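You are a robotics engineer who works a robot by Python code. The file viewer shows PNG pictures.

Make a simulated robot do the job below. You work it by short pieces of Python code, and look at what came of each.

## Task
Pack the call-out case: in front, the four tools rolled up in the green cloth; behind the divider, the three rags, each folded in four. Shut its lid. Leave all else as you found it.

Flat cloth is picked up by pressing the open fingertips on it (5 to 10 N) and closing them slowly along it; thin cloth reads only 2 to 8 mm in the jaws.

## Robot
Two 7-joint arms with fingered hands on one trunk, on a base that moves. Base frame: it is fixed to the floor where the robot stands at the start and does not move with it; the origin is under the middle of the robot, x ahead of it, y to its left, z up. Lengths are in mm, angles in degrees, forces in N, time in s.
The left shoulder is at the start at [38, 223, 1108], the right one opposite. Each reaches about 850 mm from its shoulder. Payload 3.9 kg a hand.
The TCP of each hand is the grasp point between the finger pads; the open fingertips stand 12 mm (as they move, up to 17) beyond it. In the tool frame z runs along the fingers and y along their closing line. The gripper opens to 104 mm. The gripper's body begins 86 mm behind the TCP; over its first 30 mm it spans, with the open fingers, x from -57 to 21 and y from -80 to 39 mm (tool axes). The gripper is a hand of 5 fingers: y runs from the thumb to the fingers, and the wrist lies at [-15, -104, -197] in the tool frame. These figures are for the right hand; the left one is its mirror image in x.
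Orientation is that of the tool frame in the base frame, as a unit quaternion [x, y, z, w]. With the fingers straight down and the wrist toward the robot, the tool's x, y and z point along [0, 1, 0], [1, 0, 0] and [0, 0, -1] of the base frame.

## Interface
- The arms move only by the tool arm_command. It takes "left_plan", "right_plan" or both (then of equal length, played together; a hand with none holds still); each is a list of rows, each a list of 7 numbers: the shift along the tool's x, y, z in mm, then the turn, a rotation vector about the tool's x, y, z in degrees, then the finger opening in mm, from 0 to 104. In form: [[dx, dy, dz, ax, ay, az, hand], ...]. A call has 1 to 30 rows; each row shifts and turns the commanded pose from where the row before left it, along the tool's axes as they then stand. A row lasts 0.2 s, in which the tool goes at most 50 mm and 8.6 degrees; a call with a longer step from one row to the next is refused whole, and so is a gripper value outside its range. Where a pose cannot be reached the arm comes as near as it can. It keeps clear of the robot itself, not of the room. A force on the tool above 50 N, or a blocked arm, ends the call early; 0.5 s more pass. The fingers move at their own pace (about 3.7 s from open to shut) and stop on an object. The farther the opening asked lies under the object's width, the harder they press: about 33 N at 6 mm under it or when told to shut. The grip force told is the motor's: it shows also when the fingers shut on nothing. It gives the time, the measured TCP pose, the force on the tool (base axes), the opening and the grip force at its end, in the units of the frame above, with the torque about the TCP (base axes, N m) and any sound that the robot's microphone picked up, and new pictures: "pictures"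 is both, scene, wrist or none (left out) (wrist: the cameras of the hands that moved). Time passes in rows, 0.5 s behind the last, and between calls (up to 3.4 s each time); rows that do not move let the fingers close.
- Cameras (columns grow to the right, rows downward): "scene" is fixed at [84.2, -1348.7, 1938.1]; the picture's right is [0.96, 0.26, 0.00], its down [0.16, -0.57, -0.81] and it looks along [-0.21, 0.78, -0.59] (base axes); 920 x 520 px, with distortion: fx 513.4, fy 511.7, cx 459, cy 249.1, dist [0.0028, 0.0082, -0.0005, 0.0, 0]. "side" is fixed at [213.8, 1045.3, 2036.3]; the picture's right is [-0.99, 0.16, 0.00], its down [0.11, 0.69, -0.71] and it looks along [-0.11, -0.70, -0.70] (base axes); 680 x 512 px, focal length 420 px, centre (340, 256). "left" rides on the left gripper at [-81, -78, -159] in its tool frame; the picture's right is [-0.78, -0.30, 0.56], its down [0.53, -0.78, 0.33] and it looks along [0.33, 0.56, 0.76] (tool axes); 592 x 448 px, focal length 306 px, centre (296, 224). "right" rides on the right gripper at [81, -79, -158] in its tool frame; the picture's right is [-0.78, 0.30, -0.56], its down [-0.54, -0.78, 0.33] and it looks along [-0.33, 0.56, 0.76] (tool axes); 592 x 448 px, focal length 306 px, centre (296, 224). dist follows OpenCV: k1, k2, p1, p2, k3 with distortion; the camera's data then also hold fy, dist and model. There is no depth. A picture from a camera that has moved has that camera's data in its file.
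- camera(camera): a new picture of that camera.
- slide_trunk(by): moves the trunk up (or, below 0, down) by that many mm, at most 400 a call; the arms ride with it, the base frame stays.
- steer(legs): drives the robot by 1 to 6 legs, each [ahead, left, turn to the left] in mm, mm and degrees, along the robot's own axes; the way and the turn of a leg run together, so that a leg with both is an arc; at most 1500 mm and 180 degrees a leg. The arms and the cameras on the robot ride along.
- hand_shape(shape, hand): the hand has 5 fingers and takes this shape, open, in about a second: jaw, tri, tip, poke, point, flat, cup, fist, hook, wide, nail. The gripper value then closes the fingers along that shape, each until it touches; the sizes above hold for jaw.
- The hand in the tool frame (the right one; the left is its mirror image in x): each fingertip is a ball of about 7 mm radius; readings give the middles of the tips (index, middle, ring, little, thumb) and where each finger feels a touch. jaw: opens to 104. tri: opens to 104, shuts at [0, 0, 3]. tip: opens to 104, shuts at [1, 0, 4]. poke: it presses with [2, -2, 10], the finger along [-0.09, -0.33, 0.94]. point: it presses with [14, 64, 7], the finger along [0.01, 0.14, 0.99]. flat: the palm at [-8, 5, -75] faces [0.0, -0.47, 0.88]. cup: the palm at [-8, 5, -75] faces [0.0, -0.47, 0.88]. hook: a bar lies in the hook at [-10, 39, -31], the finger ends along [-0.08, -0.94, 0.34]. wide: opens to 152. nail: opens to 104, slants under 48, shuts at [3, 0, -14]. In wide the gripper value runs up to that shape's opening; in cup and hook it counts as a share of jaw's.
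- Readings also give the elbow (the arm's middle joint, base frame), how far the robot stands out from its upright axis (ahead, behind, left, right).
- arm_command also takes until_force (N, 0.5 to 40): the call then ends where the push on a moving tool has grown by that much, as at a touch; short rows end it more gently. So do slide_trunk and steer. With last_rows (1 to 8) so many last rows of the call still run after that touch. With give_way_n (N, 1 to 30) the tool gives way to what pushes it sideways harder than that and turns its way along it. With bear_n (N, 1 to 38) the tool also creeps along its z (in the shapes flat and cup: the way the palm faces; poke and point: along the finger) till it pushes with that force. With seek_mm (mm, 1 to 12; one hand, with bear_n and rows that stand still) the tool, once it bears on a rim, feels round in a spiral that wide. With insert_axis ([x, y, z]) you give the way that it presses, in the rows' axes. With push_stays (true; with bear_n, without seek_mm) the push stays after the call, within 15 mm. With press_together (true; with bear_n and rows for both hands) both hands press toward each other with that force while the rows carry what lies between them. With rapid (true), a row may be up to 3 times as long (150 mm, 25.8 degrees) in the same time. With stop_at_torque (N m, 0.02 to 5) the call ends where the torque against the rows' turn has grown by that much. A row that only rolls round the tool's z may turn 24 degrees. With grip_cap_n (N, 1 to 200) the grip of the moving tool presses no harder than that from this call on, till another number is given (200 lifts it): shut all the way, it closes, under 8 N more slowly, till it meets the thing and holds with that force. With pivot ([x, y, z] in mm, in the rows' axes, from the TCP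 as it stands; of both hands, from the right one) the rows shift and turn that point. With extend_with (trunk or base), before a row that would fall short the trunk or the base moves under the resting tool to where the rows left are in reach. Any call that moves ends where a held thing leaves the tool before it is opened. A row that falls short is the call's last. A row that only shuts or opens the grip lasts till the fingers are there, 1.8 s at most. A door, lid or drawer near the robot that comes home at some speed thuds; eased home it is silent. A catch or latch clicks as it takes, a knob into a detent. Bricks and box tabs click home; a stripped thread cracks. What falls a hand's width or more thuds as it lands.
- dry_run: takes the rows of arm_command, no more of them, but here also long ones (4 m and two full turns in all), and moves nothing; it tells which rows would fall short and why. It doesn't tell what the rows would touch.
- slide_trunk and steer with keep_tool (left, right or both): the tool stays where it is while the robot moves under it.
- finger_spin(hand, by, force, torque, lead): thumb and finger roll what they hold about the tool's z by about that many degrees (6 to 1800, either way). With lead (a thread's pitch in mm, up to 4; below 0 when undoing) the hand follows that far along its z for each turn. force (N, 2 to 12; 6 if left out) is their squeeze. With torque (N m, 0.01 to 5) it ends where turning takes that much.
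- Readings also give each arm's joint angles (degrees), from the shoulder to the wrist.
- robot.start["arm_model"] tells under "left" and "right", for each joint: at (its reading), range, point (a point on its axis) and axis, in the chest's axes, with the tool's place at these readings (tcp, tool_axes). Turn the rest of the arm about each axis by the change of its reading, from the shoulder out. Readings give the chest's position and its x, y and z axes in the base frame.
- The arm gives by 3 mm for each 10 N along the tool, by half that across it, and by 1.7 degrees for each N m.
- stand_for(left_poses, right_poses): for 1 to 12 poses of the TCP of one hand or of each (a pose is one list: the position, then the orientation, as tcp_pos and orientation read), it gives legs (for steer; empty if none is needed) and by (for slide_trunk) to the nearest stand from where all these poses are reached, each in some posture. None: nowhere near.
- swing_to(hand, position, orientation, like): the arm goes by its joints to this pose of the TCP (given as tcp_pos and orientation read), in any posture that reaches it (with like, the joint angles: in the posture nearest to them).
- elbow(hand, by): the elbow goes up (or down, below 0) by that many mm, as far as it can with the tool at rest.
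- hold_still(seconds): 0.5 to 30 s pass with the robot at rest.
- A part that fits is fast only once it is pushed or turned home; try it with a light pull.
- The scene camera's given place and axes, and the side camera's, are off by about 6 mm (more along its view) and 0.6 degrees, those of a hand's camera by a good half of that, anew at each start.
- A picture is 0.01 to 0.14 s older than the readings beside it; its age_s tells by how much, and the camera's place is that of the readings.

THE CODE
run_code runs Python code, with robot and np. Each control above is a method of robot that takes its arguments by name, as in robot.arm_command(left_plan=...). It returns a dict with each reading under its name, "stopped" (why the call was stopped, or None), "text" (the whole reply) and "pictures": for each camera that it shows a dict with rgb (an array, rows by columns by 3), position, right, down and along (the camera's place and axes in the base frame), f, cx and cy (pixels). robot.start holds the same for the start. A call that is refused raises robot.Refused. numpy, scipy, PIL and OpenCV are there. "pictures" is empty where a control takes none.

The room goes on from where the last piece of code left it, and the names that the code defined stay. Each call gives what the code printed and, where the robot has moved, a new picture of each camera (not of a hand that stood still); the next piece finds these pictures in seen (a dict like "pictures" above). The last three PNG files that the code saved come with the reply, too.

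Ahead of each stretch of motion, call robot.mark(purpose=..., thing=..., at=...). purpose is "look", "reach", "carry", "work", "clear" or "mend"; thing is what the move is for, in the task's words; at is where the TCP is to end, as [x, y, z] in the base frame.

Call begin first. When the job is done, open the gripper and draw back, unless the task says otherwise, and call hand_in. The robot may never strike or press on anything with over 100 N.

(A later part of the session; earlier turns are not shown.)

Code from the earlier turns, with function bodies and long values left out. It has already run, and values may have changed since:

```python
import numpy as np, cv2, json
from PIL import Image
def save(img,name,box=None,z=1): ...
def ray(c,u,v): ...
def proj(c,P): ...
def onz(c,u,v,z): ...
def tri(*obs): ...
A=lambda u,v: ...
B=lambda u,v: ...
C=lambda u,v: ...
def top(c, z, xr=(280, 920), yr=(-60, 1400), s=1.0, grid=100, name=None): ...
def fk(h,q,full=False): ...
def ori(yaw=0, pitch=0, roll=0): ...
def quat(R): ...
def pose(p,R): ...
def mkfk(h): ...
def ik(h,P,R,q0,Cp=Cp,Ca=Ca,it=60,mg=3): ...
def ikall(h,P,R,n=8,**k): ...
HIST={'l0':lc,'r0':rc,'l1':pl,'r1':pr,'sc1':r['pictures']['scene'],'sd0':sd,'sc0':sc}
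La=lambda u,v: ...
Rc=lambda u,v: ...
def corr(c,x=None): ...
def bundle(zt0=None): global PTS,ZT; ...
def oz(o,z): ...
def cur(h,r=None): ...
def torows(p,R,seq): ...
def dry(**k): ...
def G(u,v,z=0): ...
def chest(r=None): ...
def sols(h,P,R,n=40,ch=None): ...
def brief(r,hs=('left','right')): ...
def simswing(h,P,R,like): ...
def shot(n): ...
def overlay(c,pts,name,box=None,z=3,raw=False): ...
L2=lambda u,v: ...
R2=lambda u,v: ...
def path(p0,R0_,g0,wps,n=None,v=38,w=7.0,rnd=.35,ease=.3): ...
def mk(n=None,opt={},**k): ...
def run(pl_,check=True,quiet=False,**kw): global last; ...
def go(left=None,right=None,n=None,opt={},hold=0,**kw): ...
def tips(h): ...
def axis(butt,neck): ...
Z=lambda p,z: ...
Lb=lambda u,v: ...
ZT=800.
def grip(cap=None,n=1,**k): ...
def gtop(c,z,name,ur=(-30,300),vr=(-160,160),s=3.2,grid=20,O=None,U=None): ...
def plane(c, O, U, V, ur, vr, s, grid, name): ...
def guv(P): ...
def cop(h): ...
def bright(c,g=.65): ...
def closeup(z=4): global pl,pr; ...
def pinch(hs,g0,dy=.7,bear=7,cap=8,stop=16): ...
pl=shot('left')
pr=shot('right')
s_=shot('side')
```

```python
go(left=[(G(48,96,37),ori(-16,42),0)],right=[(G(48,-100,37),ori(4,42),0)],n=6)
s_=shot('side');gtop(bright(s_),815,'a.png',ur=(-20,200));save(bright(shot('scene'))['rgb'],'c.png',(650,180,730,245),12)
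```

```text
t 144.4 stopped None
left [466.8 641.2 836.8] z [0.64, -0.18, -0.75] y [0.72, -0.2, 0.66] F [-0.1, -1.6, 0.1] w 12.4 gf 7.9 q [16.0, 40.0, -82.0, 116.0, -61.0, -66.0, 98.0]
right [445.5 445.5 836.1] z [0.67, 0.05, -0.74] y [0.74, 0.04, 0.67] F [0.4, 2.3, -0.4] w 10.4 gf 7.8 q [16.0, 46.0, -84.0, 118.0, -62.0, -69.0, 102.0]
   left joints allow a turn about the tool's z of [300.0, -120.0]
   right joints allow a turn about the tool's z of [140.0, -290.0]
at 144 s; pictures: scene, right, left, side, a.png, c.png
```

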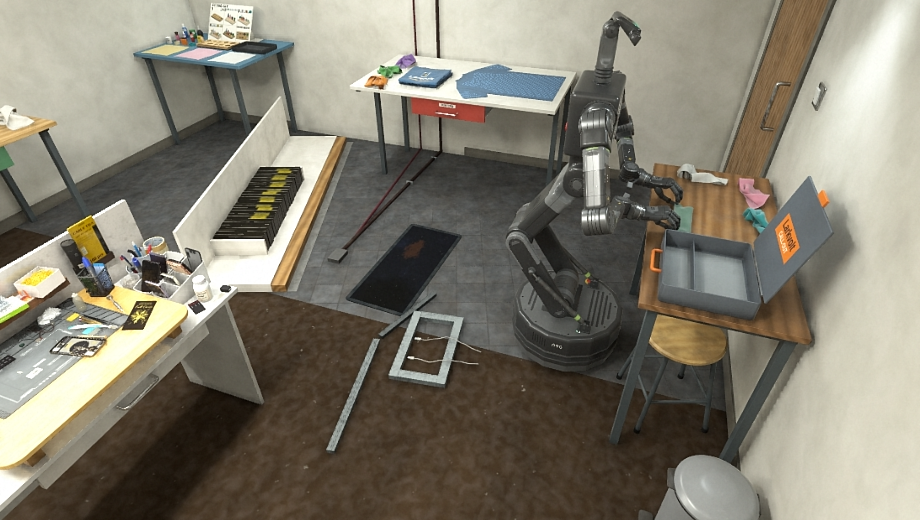

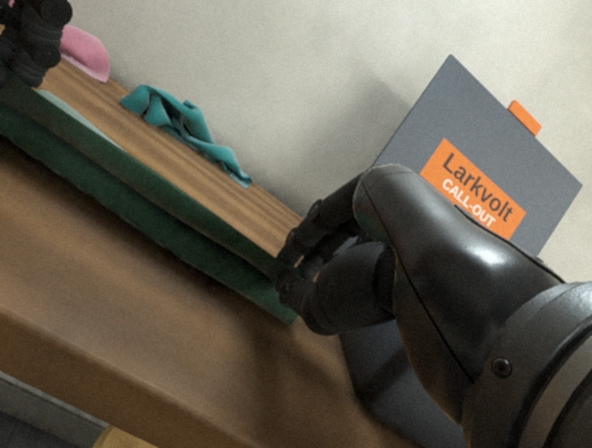

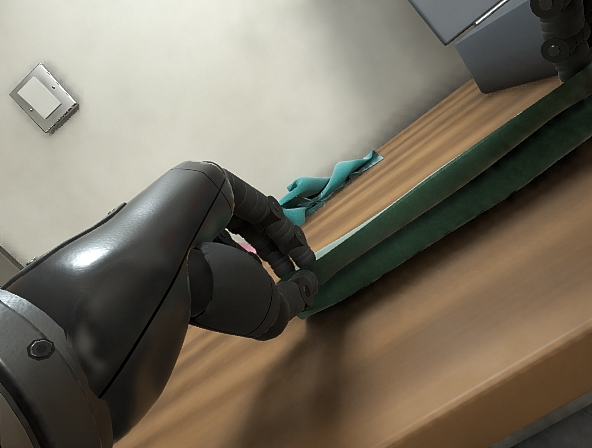

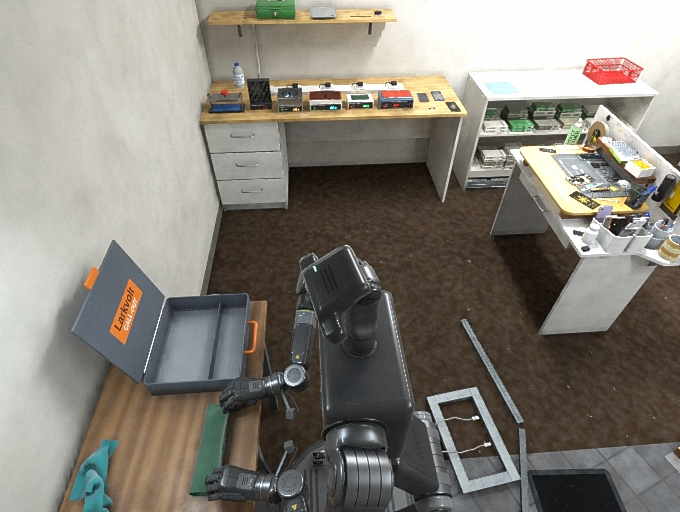

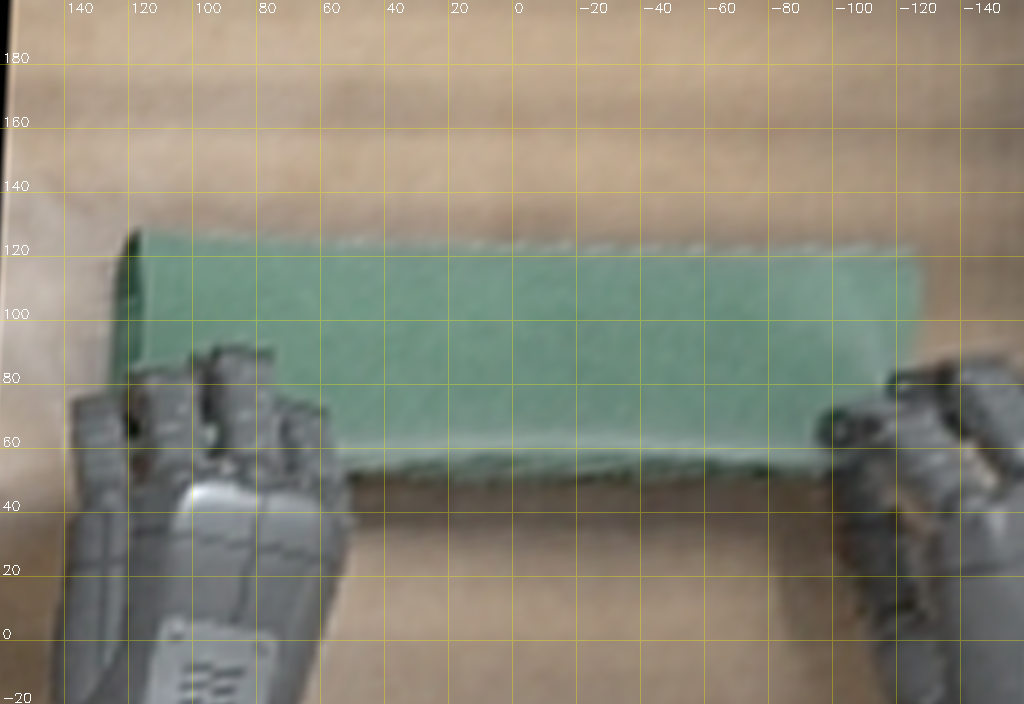

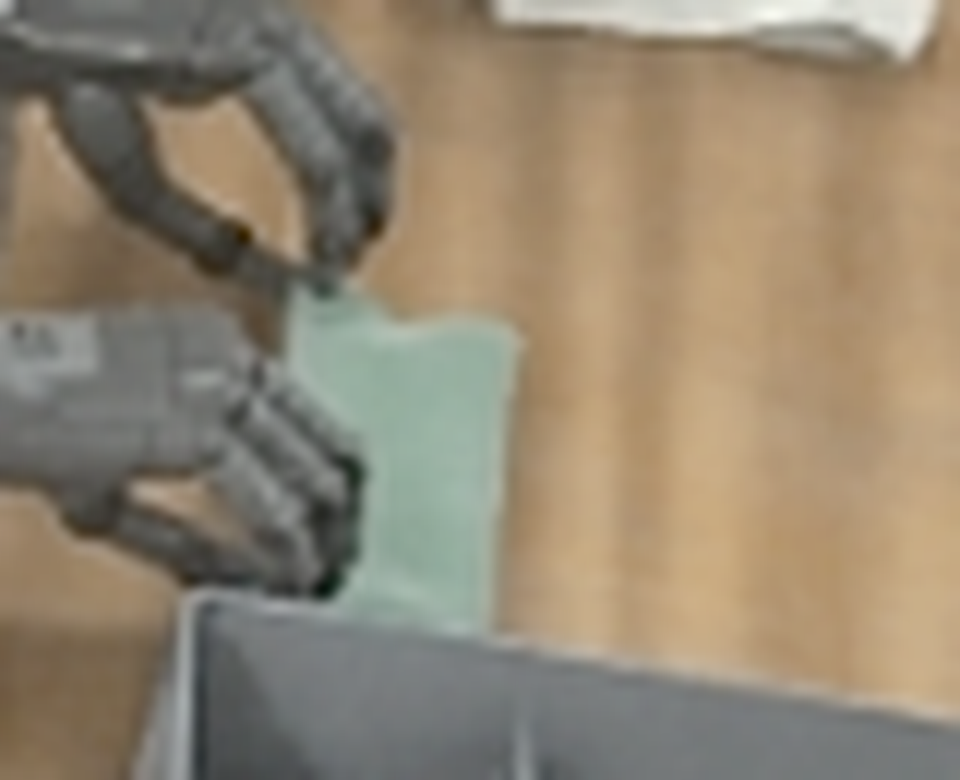

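```python
robot.mark(purpose='clear',thing='the green cloth',at=G(60,90,90).tolist())
GC={'left':26.,'right':26.}
go(left=[(G(44,95,37),ori(-16,41),26,3),(G(22,96,34),ori(-20,30),26,2.5),(G(14,96,55),ori(-24,15),34,2.5),(G(55,90,92),ori(-30,0),60,4)],
   right=[(G(44,-99,37),ori(4,41),26,3),(G(22,-100,34),ori(8,30),26,2.5),(G(14,-100,55),ori(12,15),34,2.5),(G(55,-92,92),ori(18,0),60,4)])
pl=shot('left');pr=shot('right');gtop(bright(pl),815,'a.png',ur=(-20,180));gtop(bright(pr),815,'b.png',ur=(-20,180))
a=top(corr(HIST['r4']),879,xr=(360,740),yr=(0,400),s=1.6,grid=20);b=top(corr(HIST['l0']),879,xr=(360,740),yr=(0,400),s=1.6,grid=20);Image.fromarray(np.hstack([a,b])).save('c.png')
```

```text
t 148.0 stopped None
left [471.2 634.  891.9] z [0.0, -0.0, -1.0] y [0.87, -0.5, 0.01] F [-0.1, -0.2, 0.0] w 59.2 gf 0.0 q [46.0, 42.0, -76.0, 128.0, 24.0, -75.0, 58.0]
right [452.7 452.9 891.8] z [0.0, -0.01, -1.0] y [0.95, 0.31, 0.0] F [-0.1, 0.2, -0.5] w 58.8 gf 0.1 q [47.0, 48.0, -77.0, 131.0, 24.0, -72.0, 60.0]
   left joints allow a turn about the tool's z of [230.0, -50.0]
   right joints allow a turn about the tool's z of [50.0, -240.0]
at 148 s; pictures: scene, right, left, side, a.png, b.png, c.png
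```

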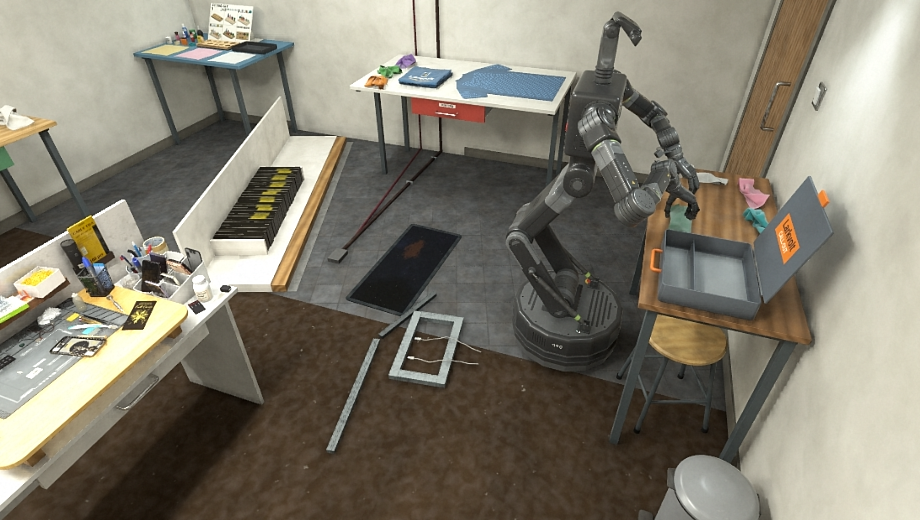

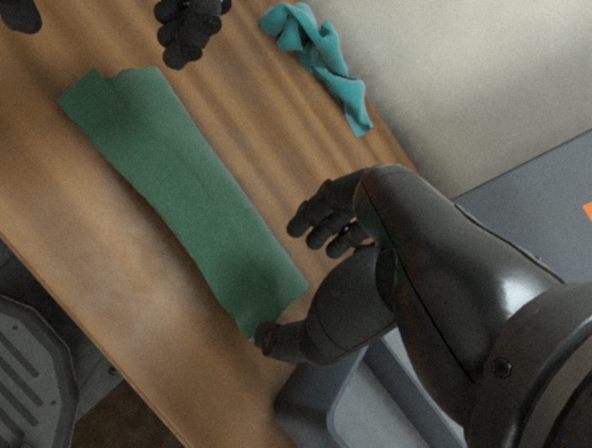

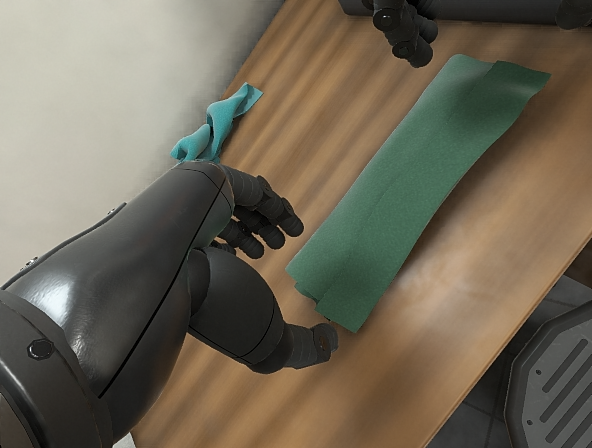

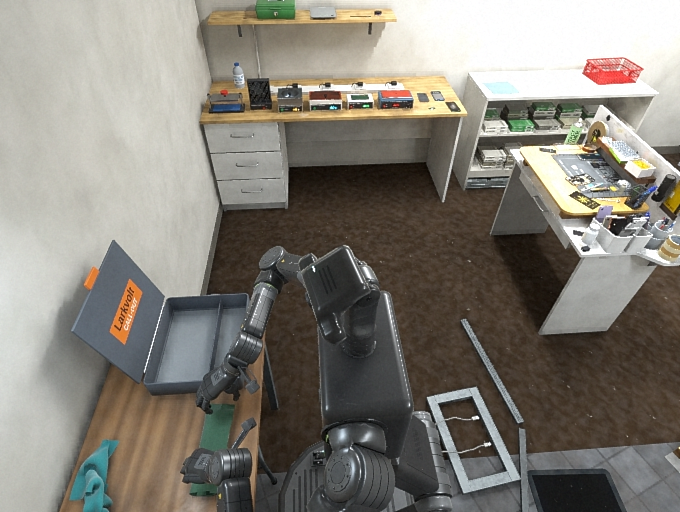

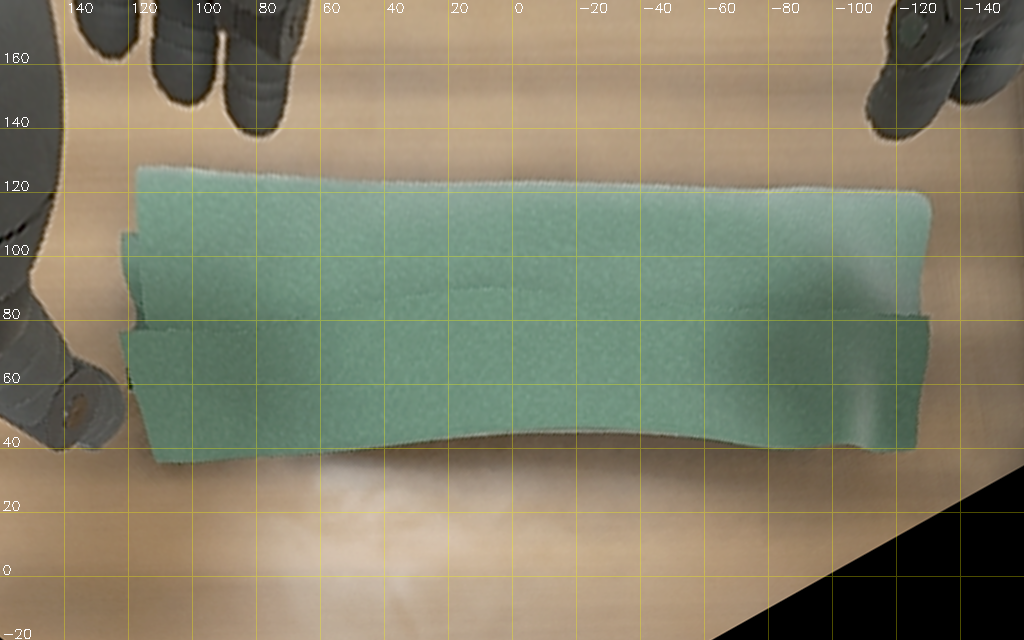

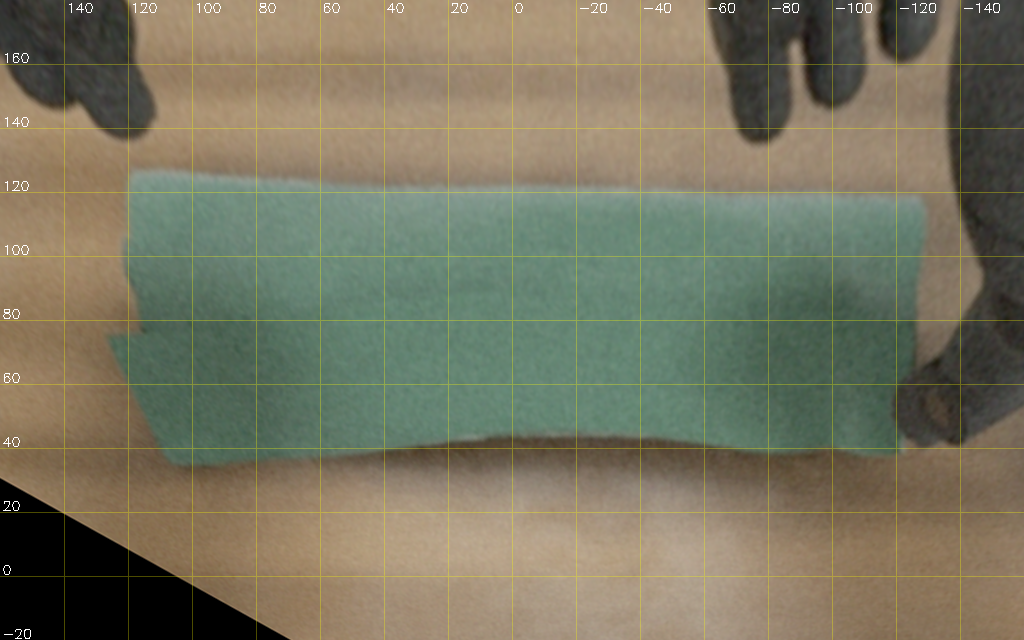

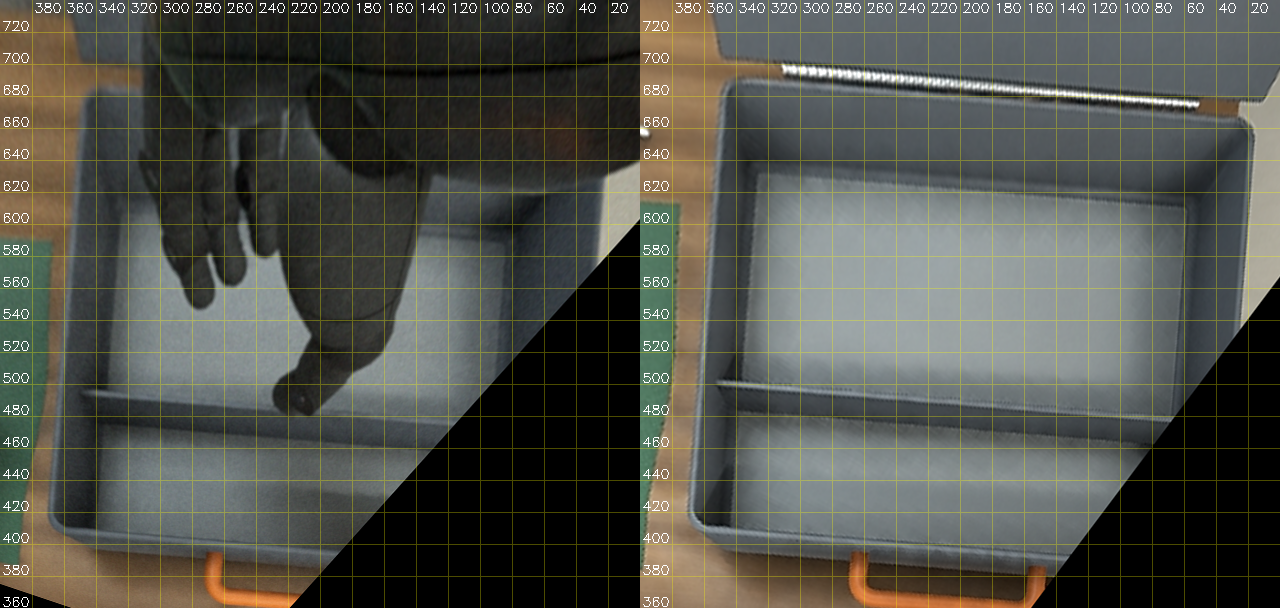

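```python
def toolview(c,x,s=4):
    # left camera picture laid on the tool's plane x=const; camera pose in the tool frame is fixed
    Mt=np.array([[-0.78,-0.30,0.56],[0.53,-0.78,0.33],[0.33,0.56,0.76]]).T
    Mw=np.array([c['right'],c['down'],c['along']]).T;R=Mw@np.linalg.inv(Mt);u,_,vt=np.linalg.svd(R);R=u@vt;p=c['position']-R@[-81,-78,-159]
    return plane(bright(c,.6),p+R@[x,0,0],-R[:,2],R[:,1],(-20,110),(-80,80),s,10,None)
HIST['l5']=pl
Image.fromarray(np.vstack([np.hstack([toolview(HIST['l4'],-12),toolview(HIST['l3'],-12)]),np.hstack([toolview(pl,-12),toolview(HIST['l3'],-3)])])).save('a.png')
O=lambda u,v:(HIST['r4'],u,v)
save(HIST['r4']['rgb'],'b.png',(60,130,400,448),3)
print(tri((corr(HIST['r4']),202.5,190),(corr(HIST['l0']),368.5,260)))
```

```text
(array([517.8, 360.6, 837.4]), [1.3, 1.3])
at 148 s; pictures: a.png, b.png
```

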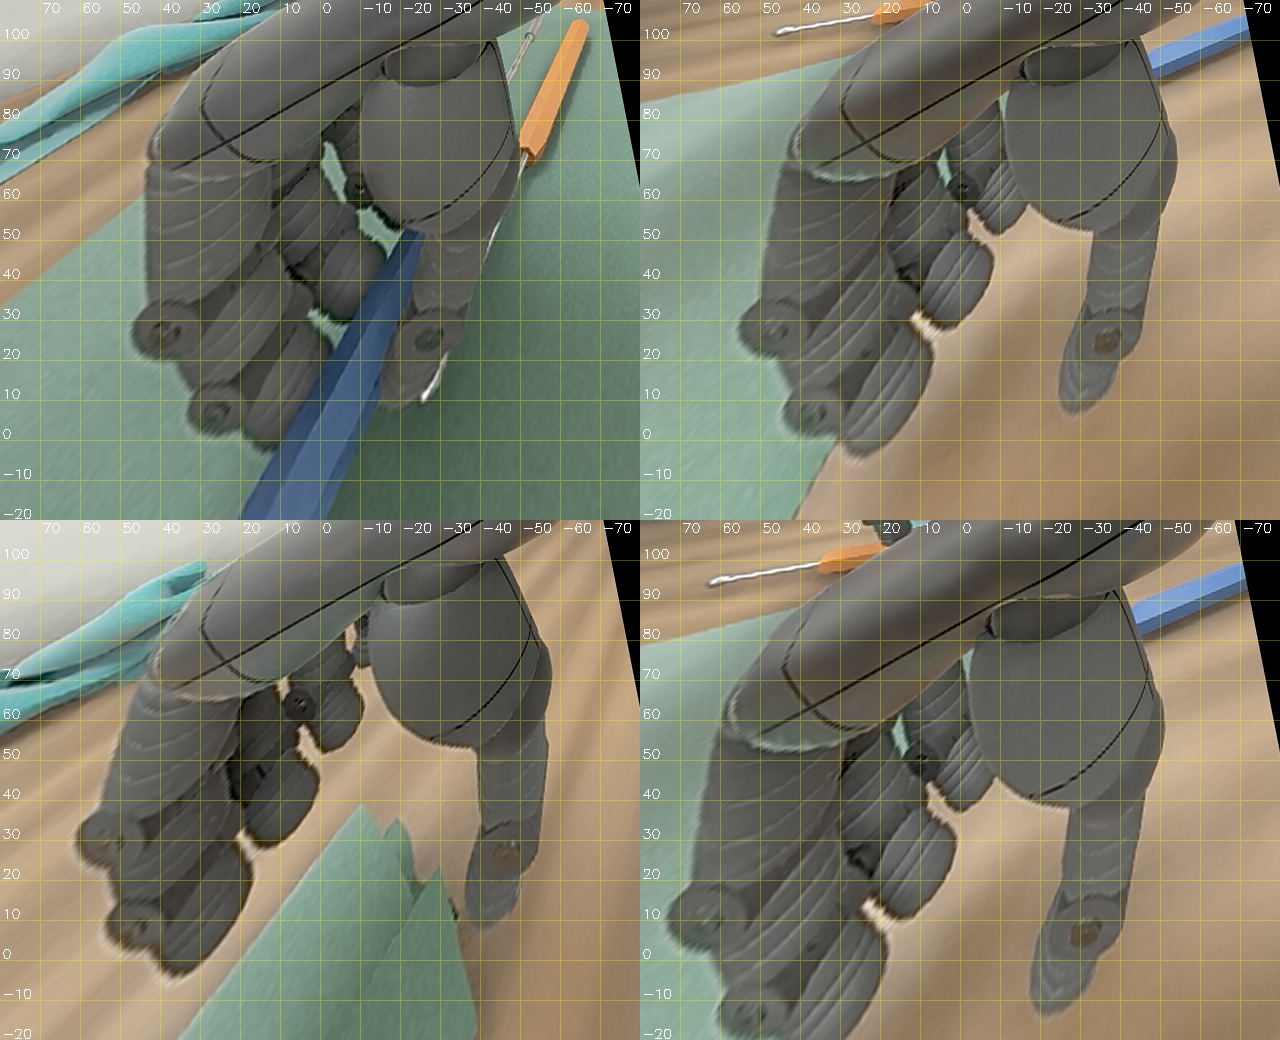

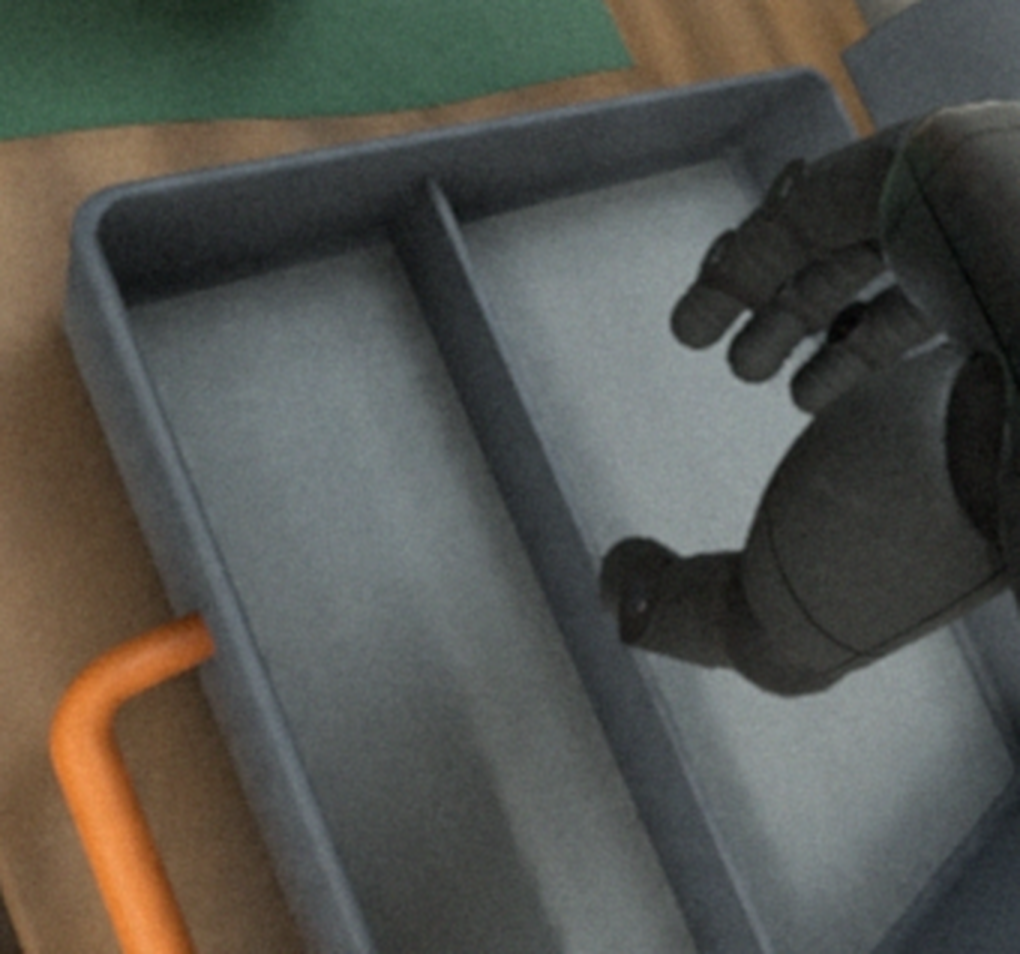

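```python
RLc,RRc=ori(-49,0),ori(37,0);GC={'left':14.,'right':14.}
robot.mark(purpose='work',thing='the green cloth',at=G(10,62,30).tolist())
go(left=[(G(88,64,62),RLc,14,6),(G(88,62,35),RLc,14,3),(G(45,62,34),RLc,14,5),(G(8,62,27),RLc,14,4)],
   right=[(G(90,-68,62),RRc,14,6),(G(90,-66,35),RRc,14,3),(G(45,-66,34),RRc,14,5),(G(8,-66,27),RRc,14,4)],opt=dict(rnd=.2,ease=.15))
pl=shot('left');pr=shot('right');gtop(bright(shot('side')),815,'a.png',ur=(-40,160))
```

```text
t 152.1 stopped stopped in row 19 (right hand): the held thing left the tool; the commanded pose is now the measured one
left [424.  611.3 827.3] z [-0.0, 0.01, -1.0] y [0.66, -0.75, -0.01] F [-0.2, -0.3, 0.1] w 13.6 gf 0.1 q [41.0, 41.0, -82.0, 123.0, 21.0, -59.0, 43.0]
right [410.6 483.2 828.6] z [0.0, -0.0, -1.0] y [0.8, 0.6, -0.0] F [-0.1, 0.2, -0.4] w 14.0 gf 0.0 q [42.0, 48.0, -84.0, 126.0, 20.0, -56.0, 46.0]
   left joints allow a turn about the tool's z of [230.0, -90.0]
   right joints allow a turn about the tool's z of [100.0, -240.0]
at 152 s; pictures: scene, right, left, side, a.png
```

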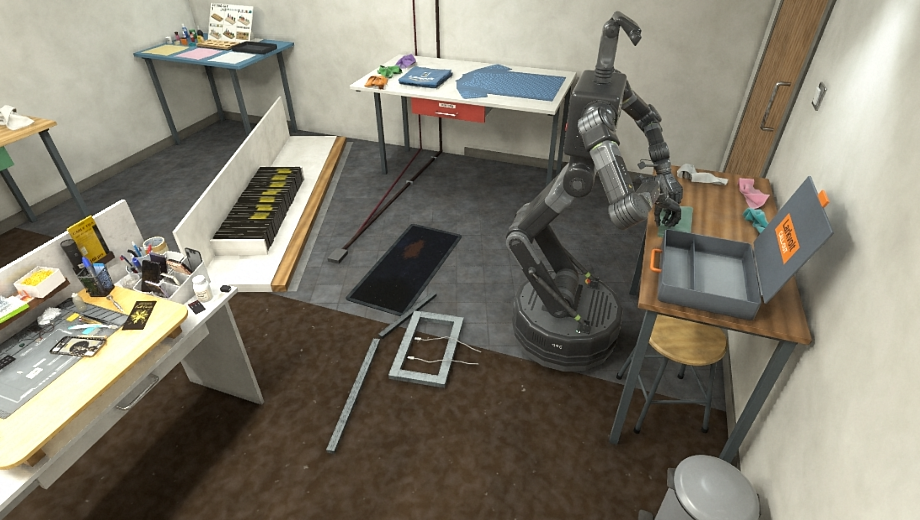

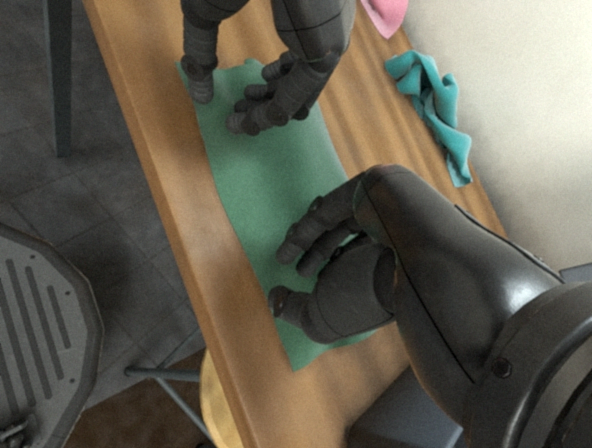

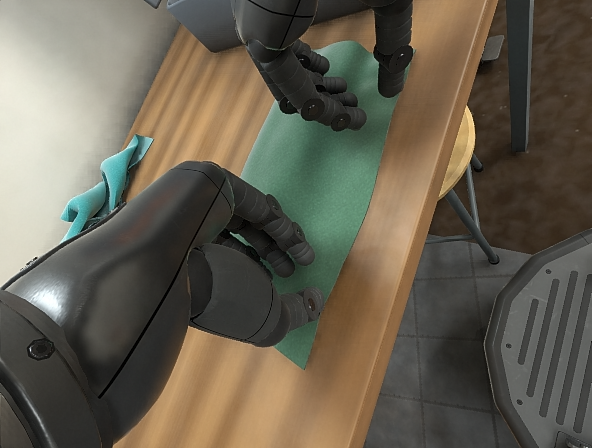

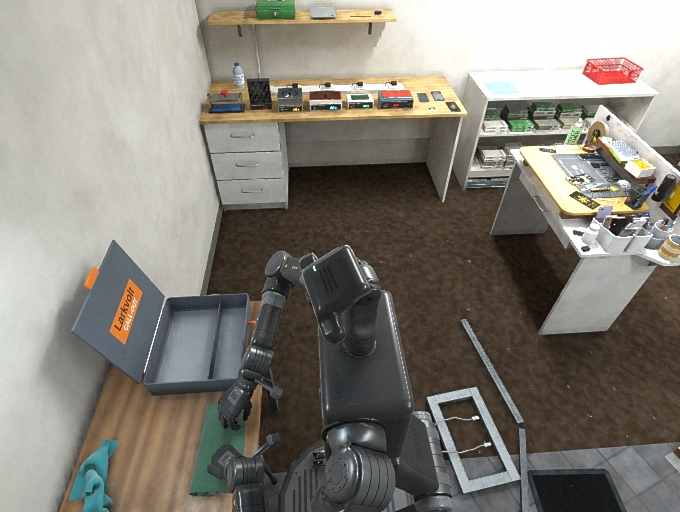

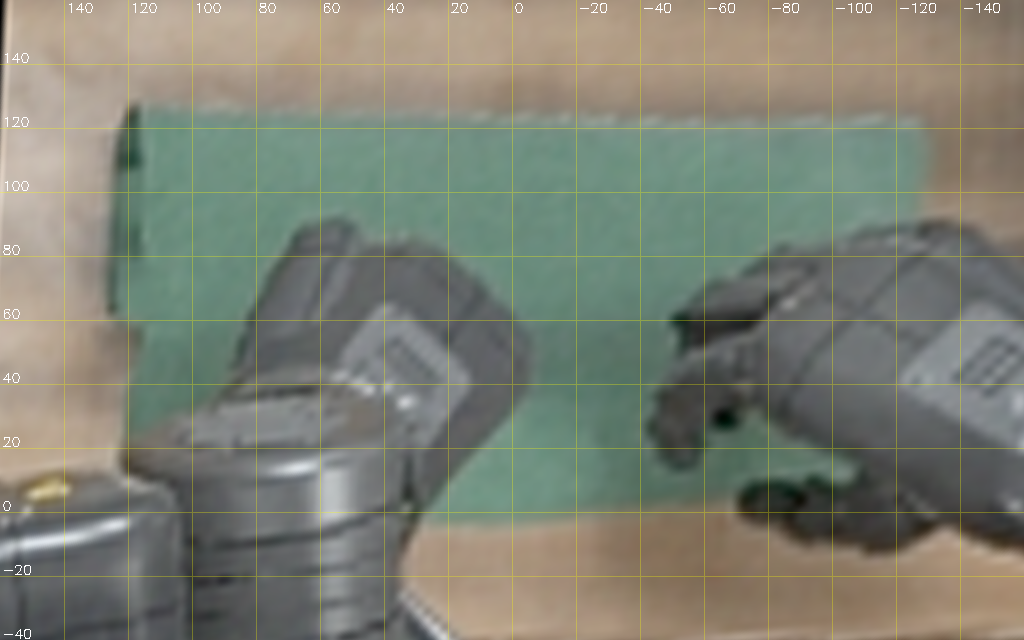

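```python
robot.mark(purpose='work',thing='the four tools rolled up in the green cloth',at=G(134,58,33).tolist())
go(left=[(G(18,62,50),RLc,14,2),(G(68,58,52),RLc,14,2.5),(G(68,58,35),RLc,14,2)],right=[(G(18,-66,50),RRc,14,2),(G(68,-62,52),RRc,14,2.5),(G(68,-62,35),RRc,14,2)],quiet=True)
pL,RL=cur('left');pR,RR=cur('right')
p=mk(left=[(G(68,58,32),RL,14,3),(G(134,58,32),RL,14,13)],right=[(G(68,-62,32),RR,14,3),(G(134,-62,32),RR,14,13)],opt=dict(ease=0,rnd=.1))
run(p,bear_n=2)
print(guv(tips('left')),guv(tips('right')))
pl=shot('left');pr=shot('right');gtop(bright(pl),812,'a.png',ur=(0,220));gtop(bright(shot('side')),815,'b.png',ur=(0,220))
```

```text
t 157.9 stopped None
left [547.  594.9 830.6] z [-0.0, -0.0, -1.0] y [0.66, -0.75, 0.0] F [-0.3, -0.4, 0.3] w 13.6 gf 0.1 q [51.0, 34.0, -79.0, 101.0, 40.0, -50.0, 28.0]
right [535.2 474.3 831.6] z [-0.0, -0.0, -1.0] y [0.8, 0.6, -0.0] F [-0.1, 0.6, 1.6] w 13.6 gf 0.0 q [52.0, 41.0, -82.0, 104.0, 40.0, -48.0, 30.0]
   left joints allow a turn about the tool's z of [180.0, -100.0]
   right joints allow a turn about the tool's z of [150.0, -180.0]
[[141.7  44.5  27. ]
 [152.1  57.9  26.1]
 [163.9  70.4  29.8]
 [176.3  79.   42.5]
 [123.3  69.2  27.1]] [[140.4 -49.2  27.7]
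 [153.  -60.3  27. ]
 [164.8 -72.1  31.5]
 [176.2 -80.9  43.8]
 [124.2 -72.1  28.7]]
at 158 s; pictures: scene, right, left, side, a.png, b.png
```

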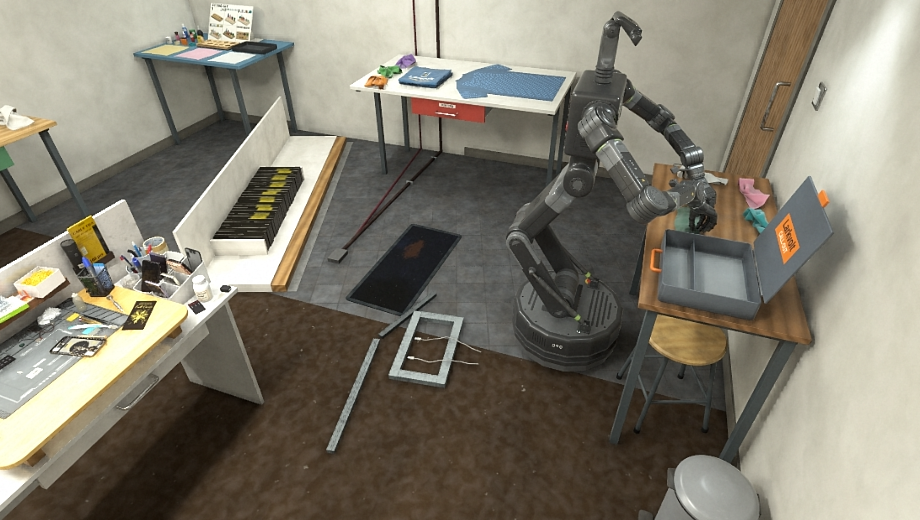

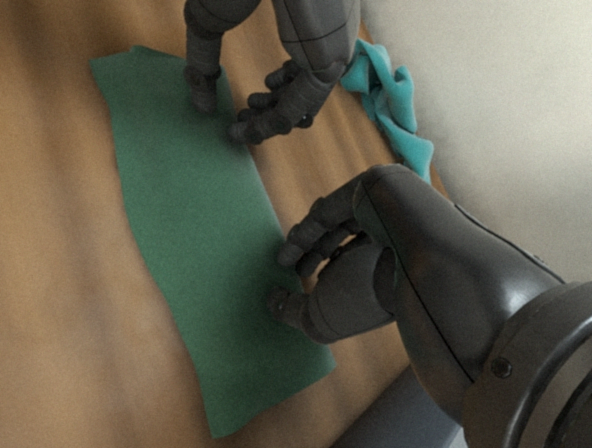

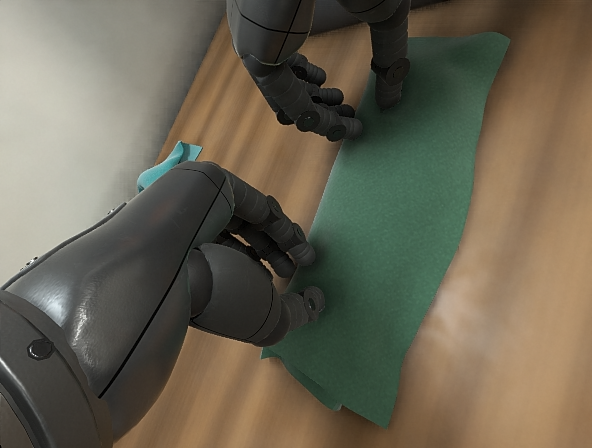

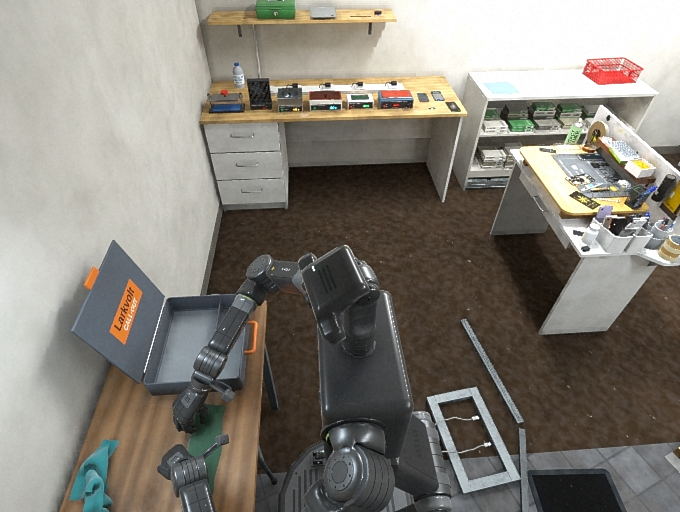

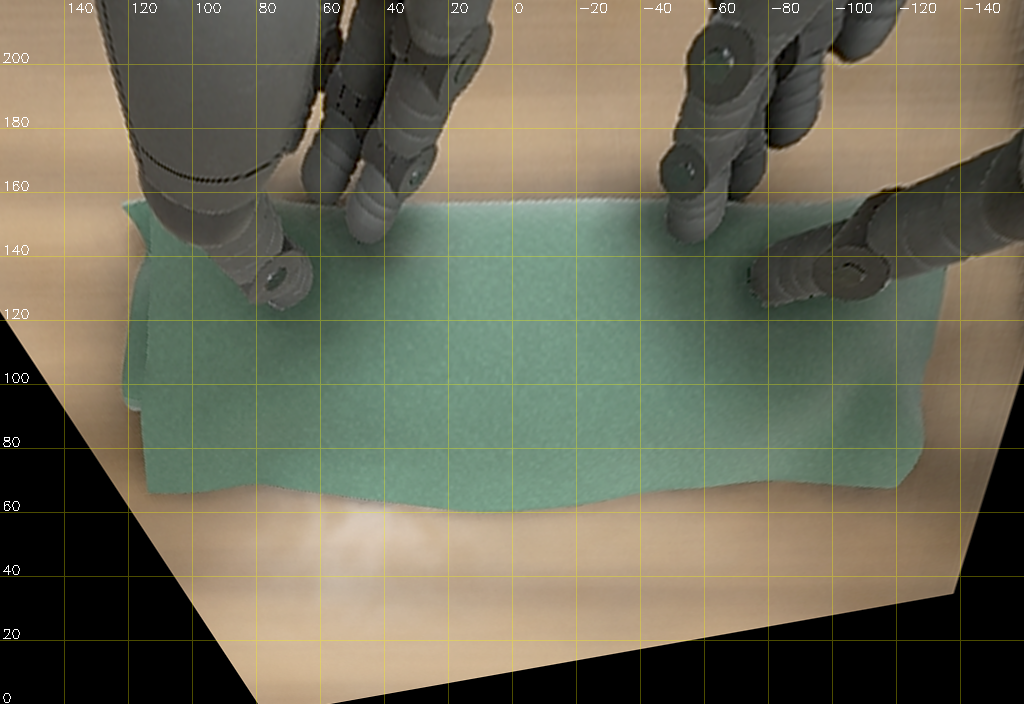

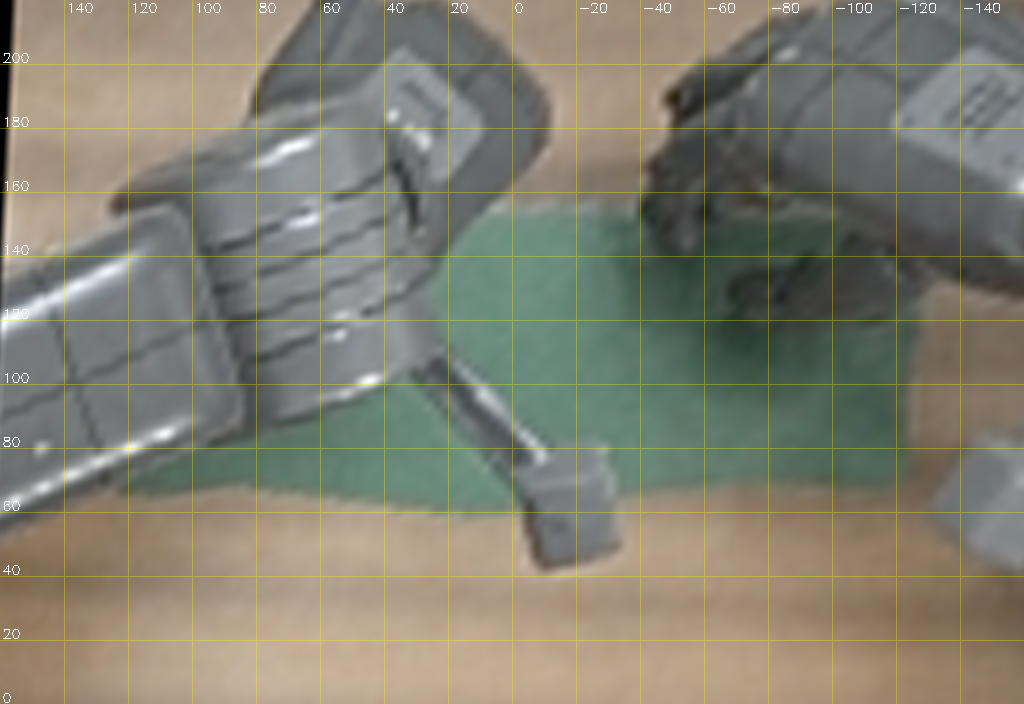

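```python
CU=np.array([np.cos(np.radians(-4.5)),np.sin(np.radians(-4.5)),0]);CV=np.array([-CU[1],CU[0],0]);C0=np.array([390.,195,ZT])
def K(u,v,z=0): return C0+CU*u+CV*v+[0,0,z]
def ktop(c,z,name,ur=(-40,320),vr=(-200,200),s=2.5): return gtop(c,z,name,ur=ur,vr=vr,s=s,O=C0,U=CU)
a=ktop(bright(HIST['l0']),879,None,s=1.6);b=ktop(bright(HIST['sd0']),879,None,s=1.6);c=ktop(bright(HIST['r4']),879,None,s=1.6);d=ktop(bright(HIST['sc1']),879,None,s=1.6)
Image.fromarray(np.vstack([np.hstack([a,b]),np.hstack([c,d])])).save('a.png')
RLg,RRg=ori(-6,0,-12),ori(-6,0,12)
print(dry(left=[(G(130,70,60),RLg),(G(124,72,14),RLg),(G(124,72,120),RLg),(K(52,74,120),ori(-4.5,-8,-12)),(K(52,74,40),ori(-4.5,-8,-12))],right=[(G(130,-74,60),RRg),(G(124,-76,14),RRg),(G(124,-76,120),RRg),(K(52,-74,120),ori(-4.5,-8,12)),(K(52,-74,40),ori(-4.5,-8,12))])['text'])
```

```text
left hand would fall short: row 4, 5 (row 4: the arm would meet the robot's body; short by 26.0 mm and 1.0 degrees; no clear posture reaches the last pose from here; it does with the base 71.0 mm ahead and -71.0 to the left; it does with the tool turned by [-30.0, 2.0, 4.0] degrees about the base axes; with extend_with the robot looks for a place from which the rows are in reach)
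left fingertips at the last pose, as now bent (base frame): [[460.0, 257.0, 836.0], [461.0, 273.0, 832.0], [462.0, 290.0, 832.0], [467.0, 307.0, 841.0], [431.0, 265.0, 839.0]]
right fingertips at the last pose, as now bent (base frame): [[448.0, 122.0, 833.0], [446.0, 106.0, 830.0], [446.0, 89.0, 830.0], [448.0, 72.0, 839.0], [419.0, 119.0, 837.0]]
at 158 s; pictures: scene, side, a.png
```

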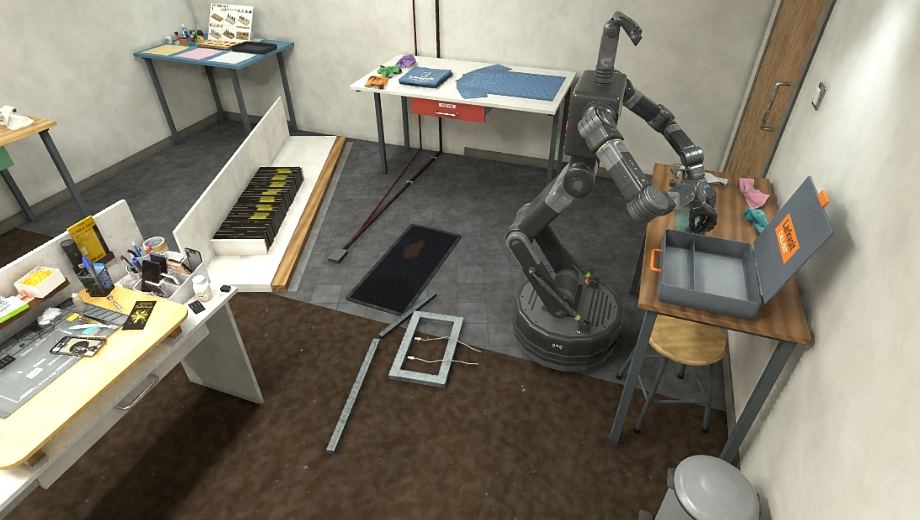

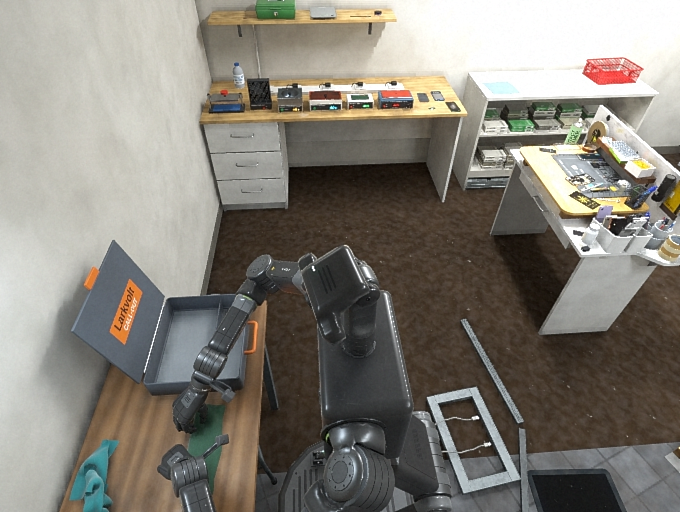

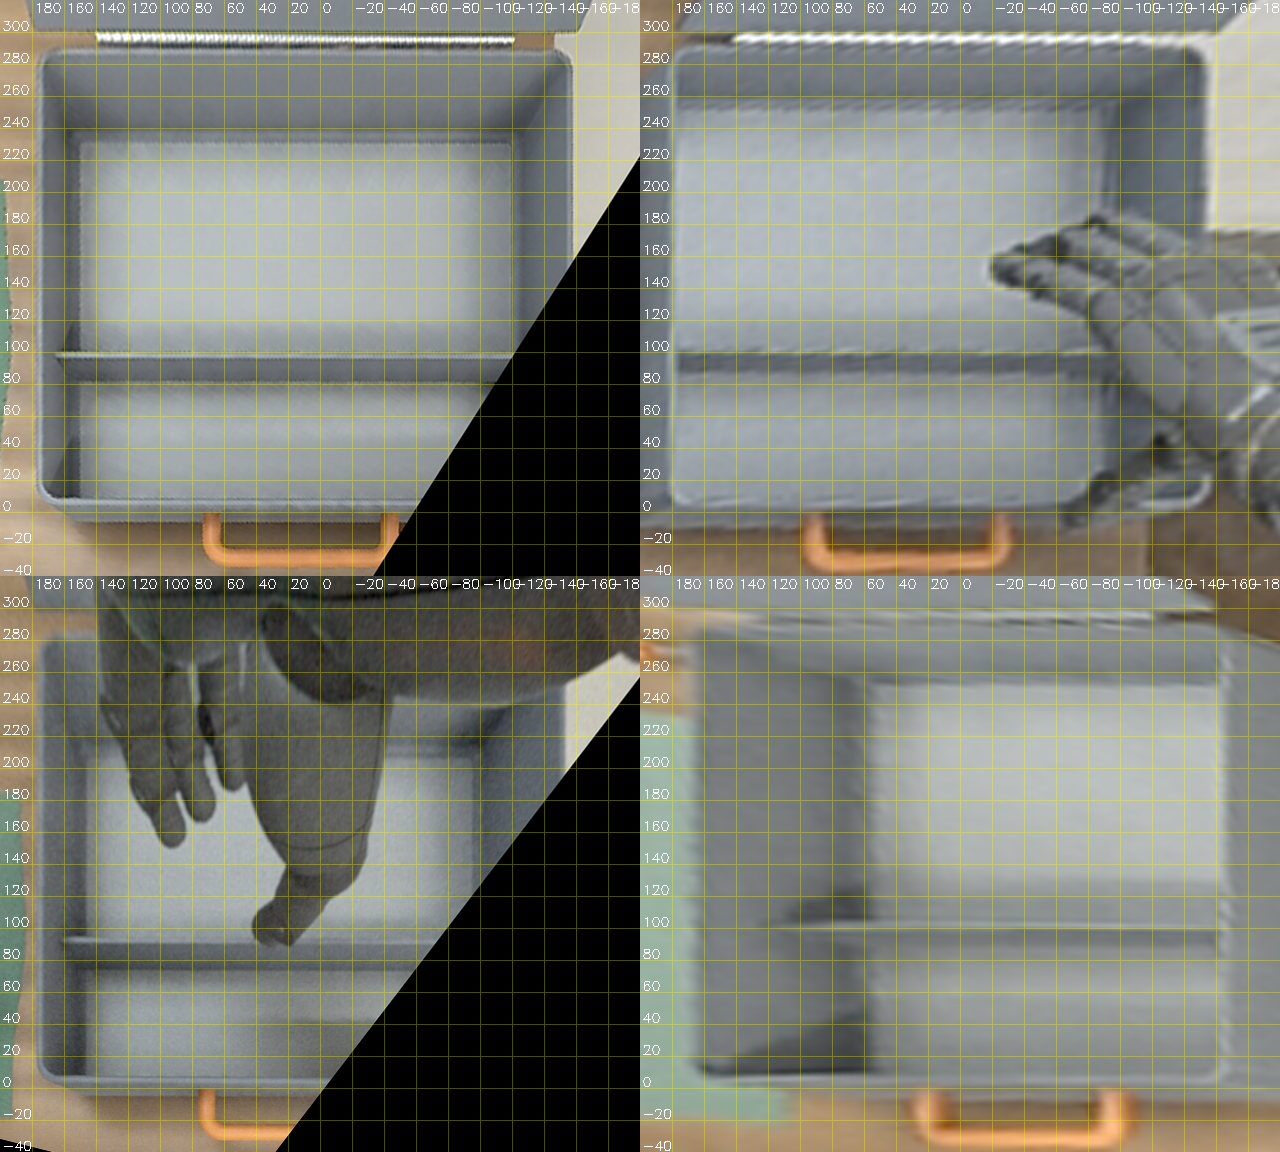

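```python
robot.mark(purpose='reach',thing='the four tools rolled up in the green cloth',at=G(124,72,14).tolist())
pL,RL=cur('left');pR,RR=cur('right');GC={'left':70.,'right':70.}
go(left=[(pL+[0,4,22],RL,70,2),(G(124,74,58),ori(-12,0,-12),70,7),(G(124,73,42),RLg,70,2)],right=[(pR+[0,-4,22],RR,70,2),(G(124,-77,58),ori(0,0,12),70,7),(G(124,-77,42),RRg,70,2)])
pl=shot('left');pr=shot('right');gtop(bright(pl),812,'a.png',ur=(20,220));gtop(bright(pr),812,'b.png',ur=(20,220));print(guv(tips('left')),guv(tips('right')))
```

```text
t 161.0 stopped None
left [537.5 609.3 841.9] z [-0.02, -0.21, -0.98] y [0.99, -0.11, -0.0] F [0.1, 0.0, 0.2] w 72.8 gf 0.1 q [37.0, 33.0, -67.0, 110.0, 16.0, -70.0, 73.0]
right [521.4 460.6 840.9] z [0.02, 0.21, -0.98] y [0.99, -0.11, -0.0] F [-0.2, 0.1, -0.2] w 69.6 gf 0.0 q [38.0, 40.0, -69.0, 114.0, 17.0, -68.0, 78.0]
   left joints allow a turn about the tool's z of [50.0, -110.0]
   right joints allow a turn about the tool's z of [110.0, -50.0]
[[166.1  65.5  39. ]
 [165.1  82.6  35.5]
 [167.1  99.8  34.8]
 [166.4 116.3  44.8]
 [ 81.1  72.2  38.8]] [[ 165.6  -70.5   37.6]
 [ 164.3  -86.6   34.7]
 [ 164.7 -104.7   34.9]
 [ 166.4 -121.8   44.5]
 [  80.5  -76.4   38.4]]
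at 161 s; pictures: scene, right, left, side, a.png, b.png
```

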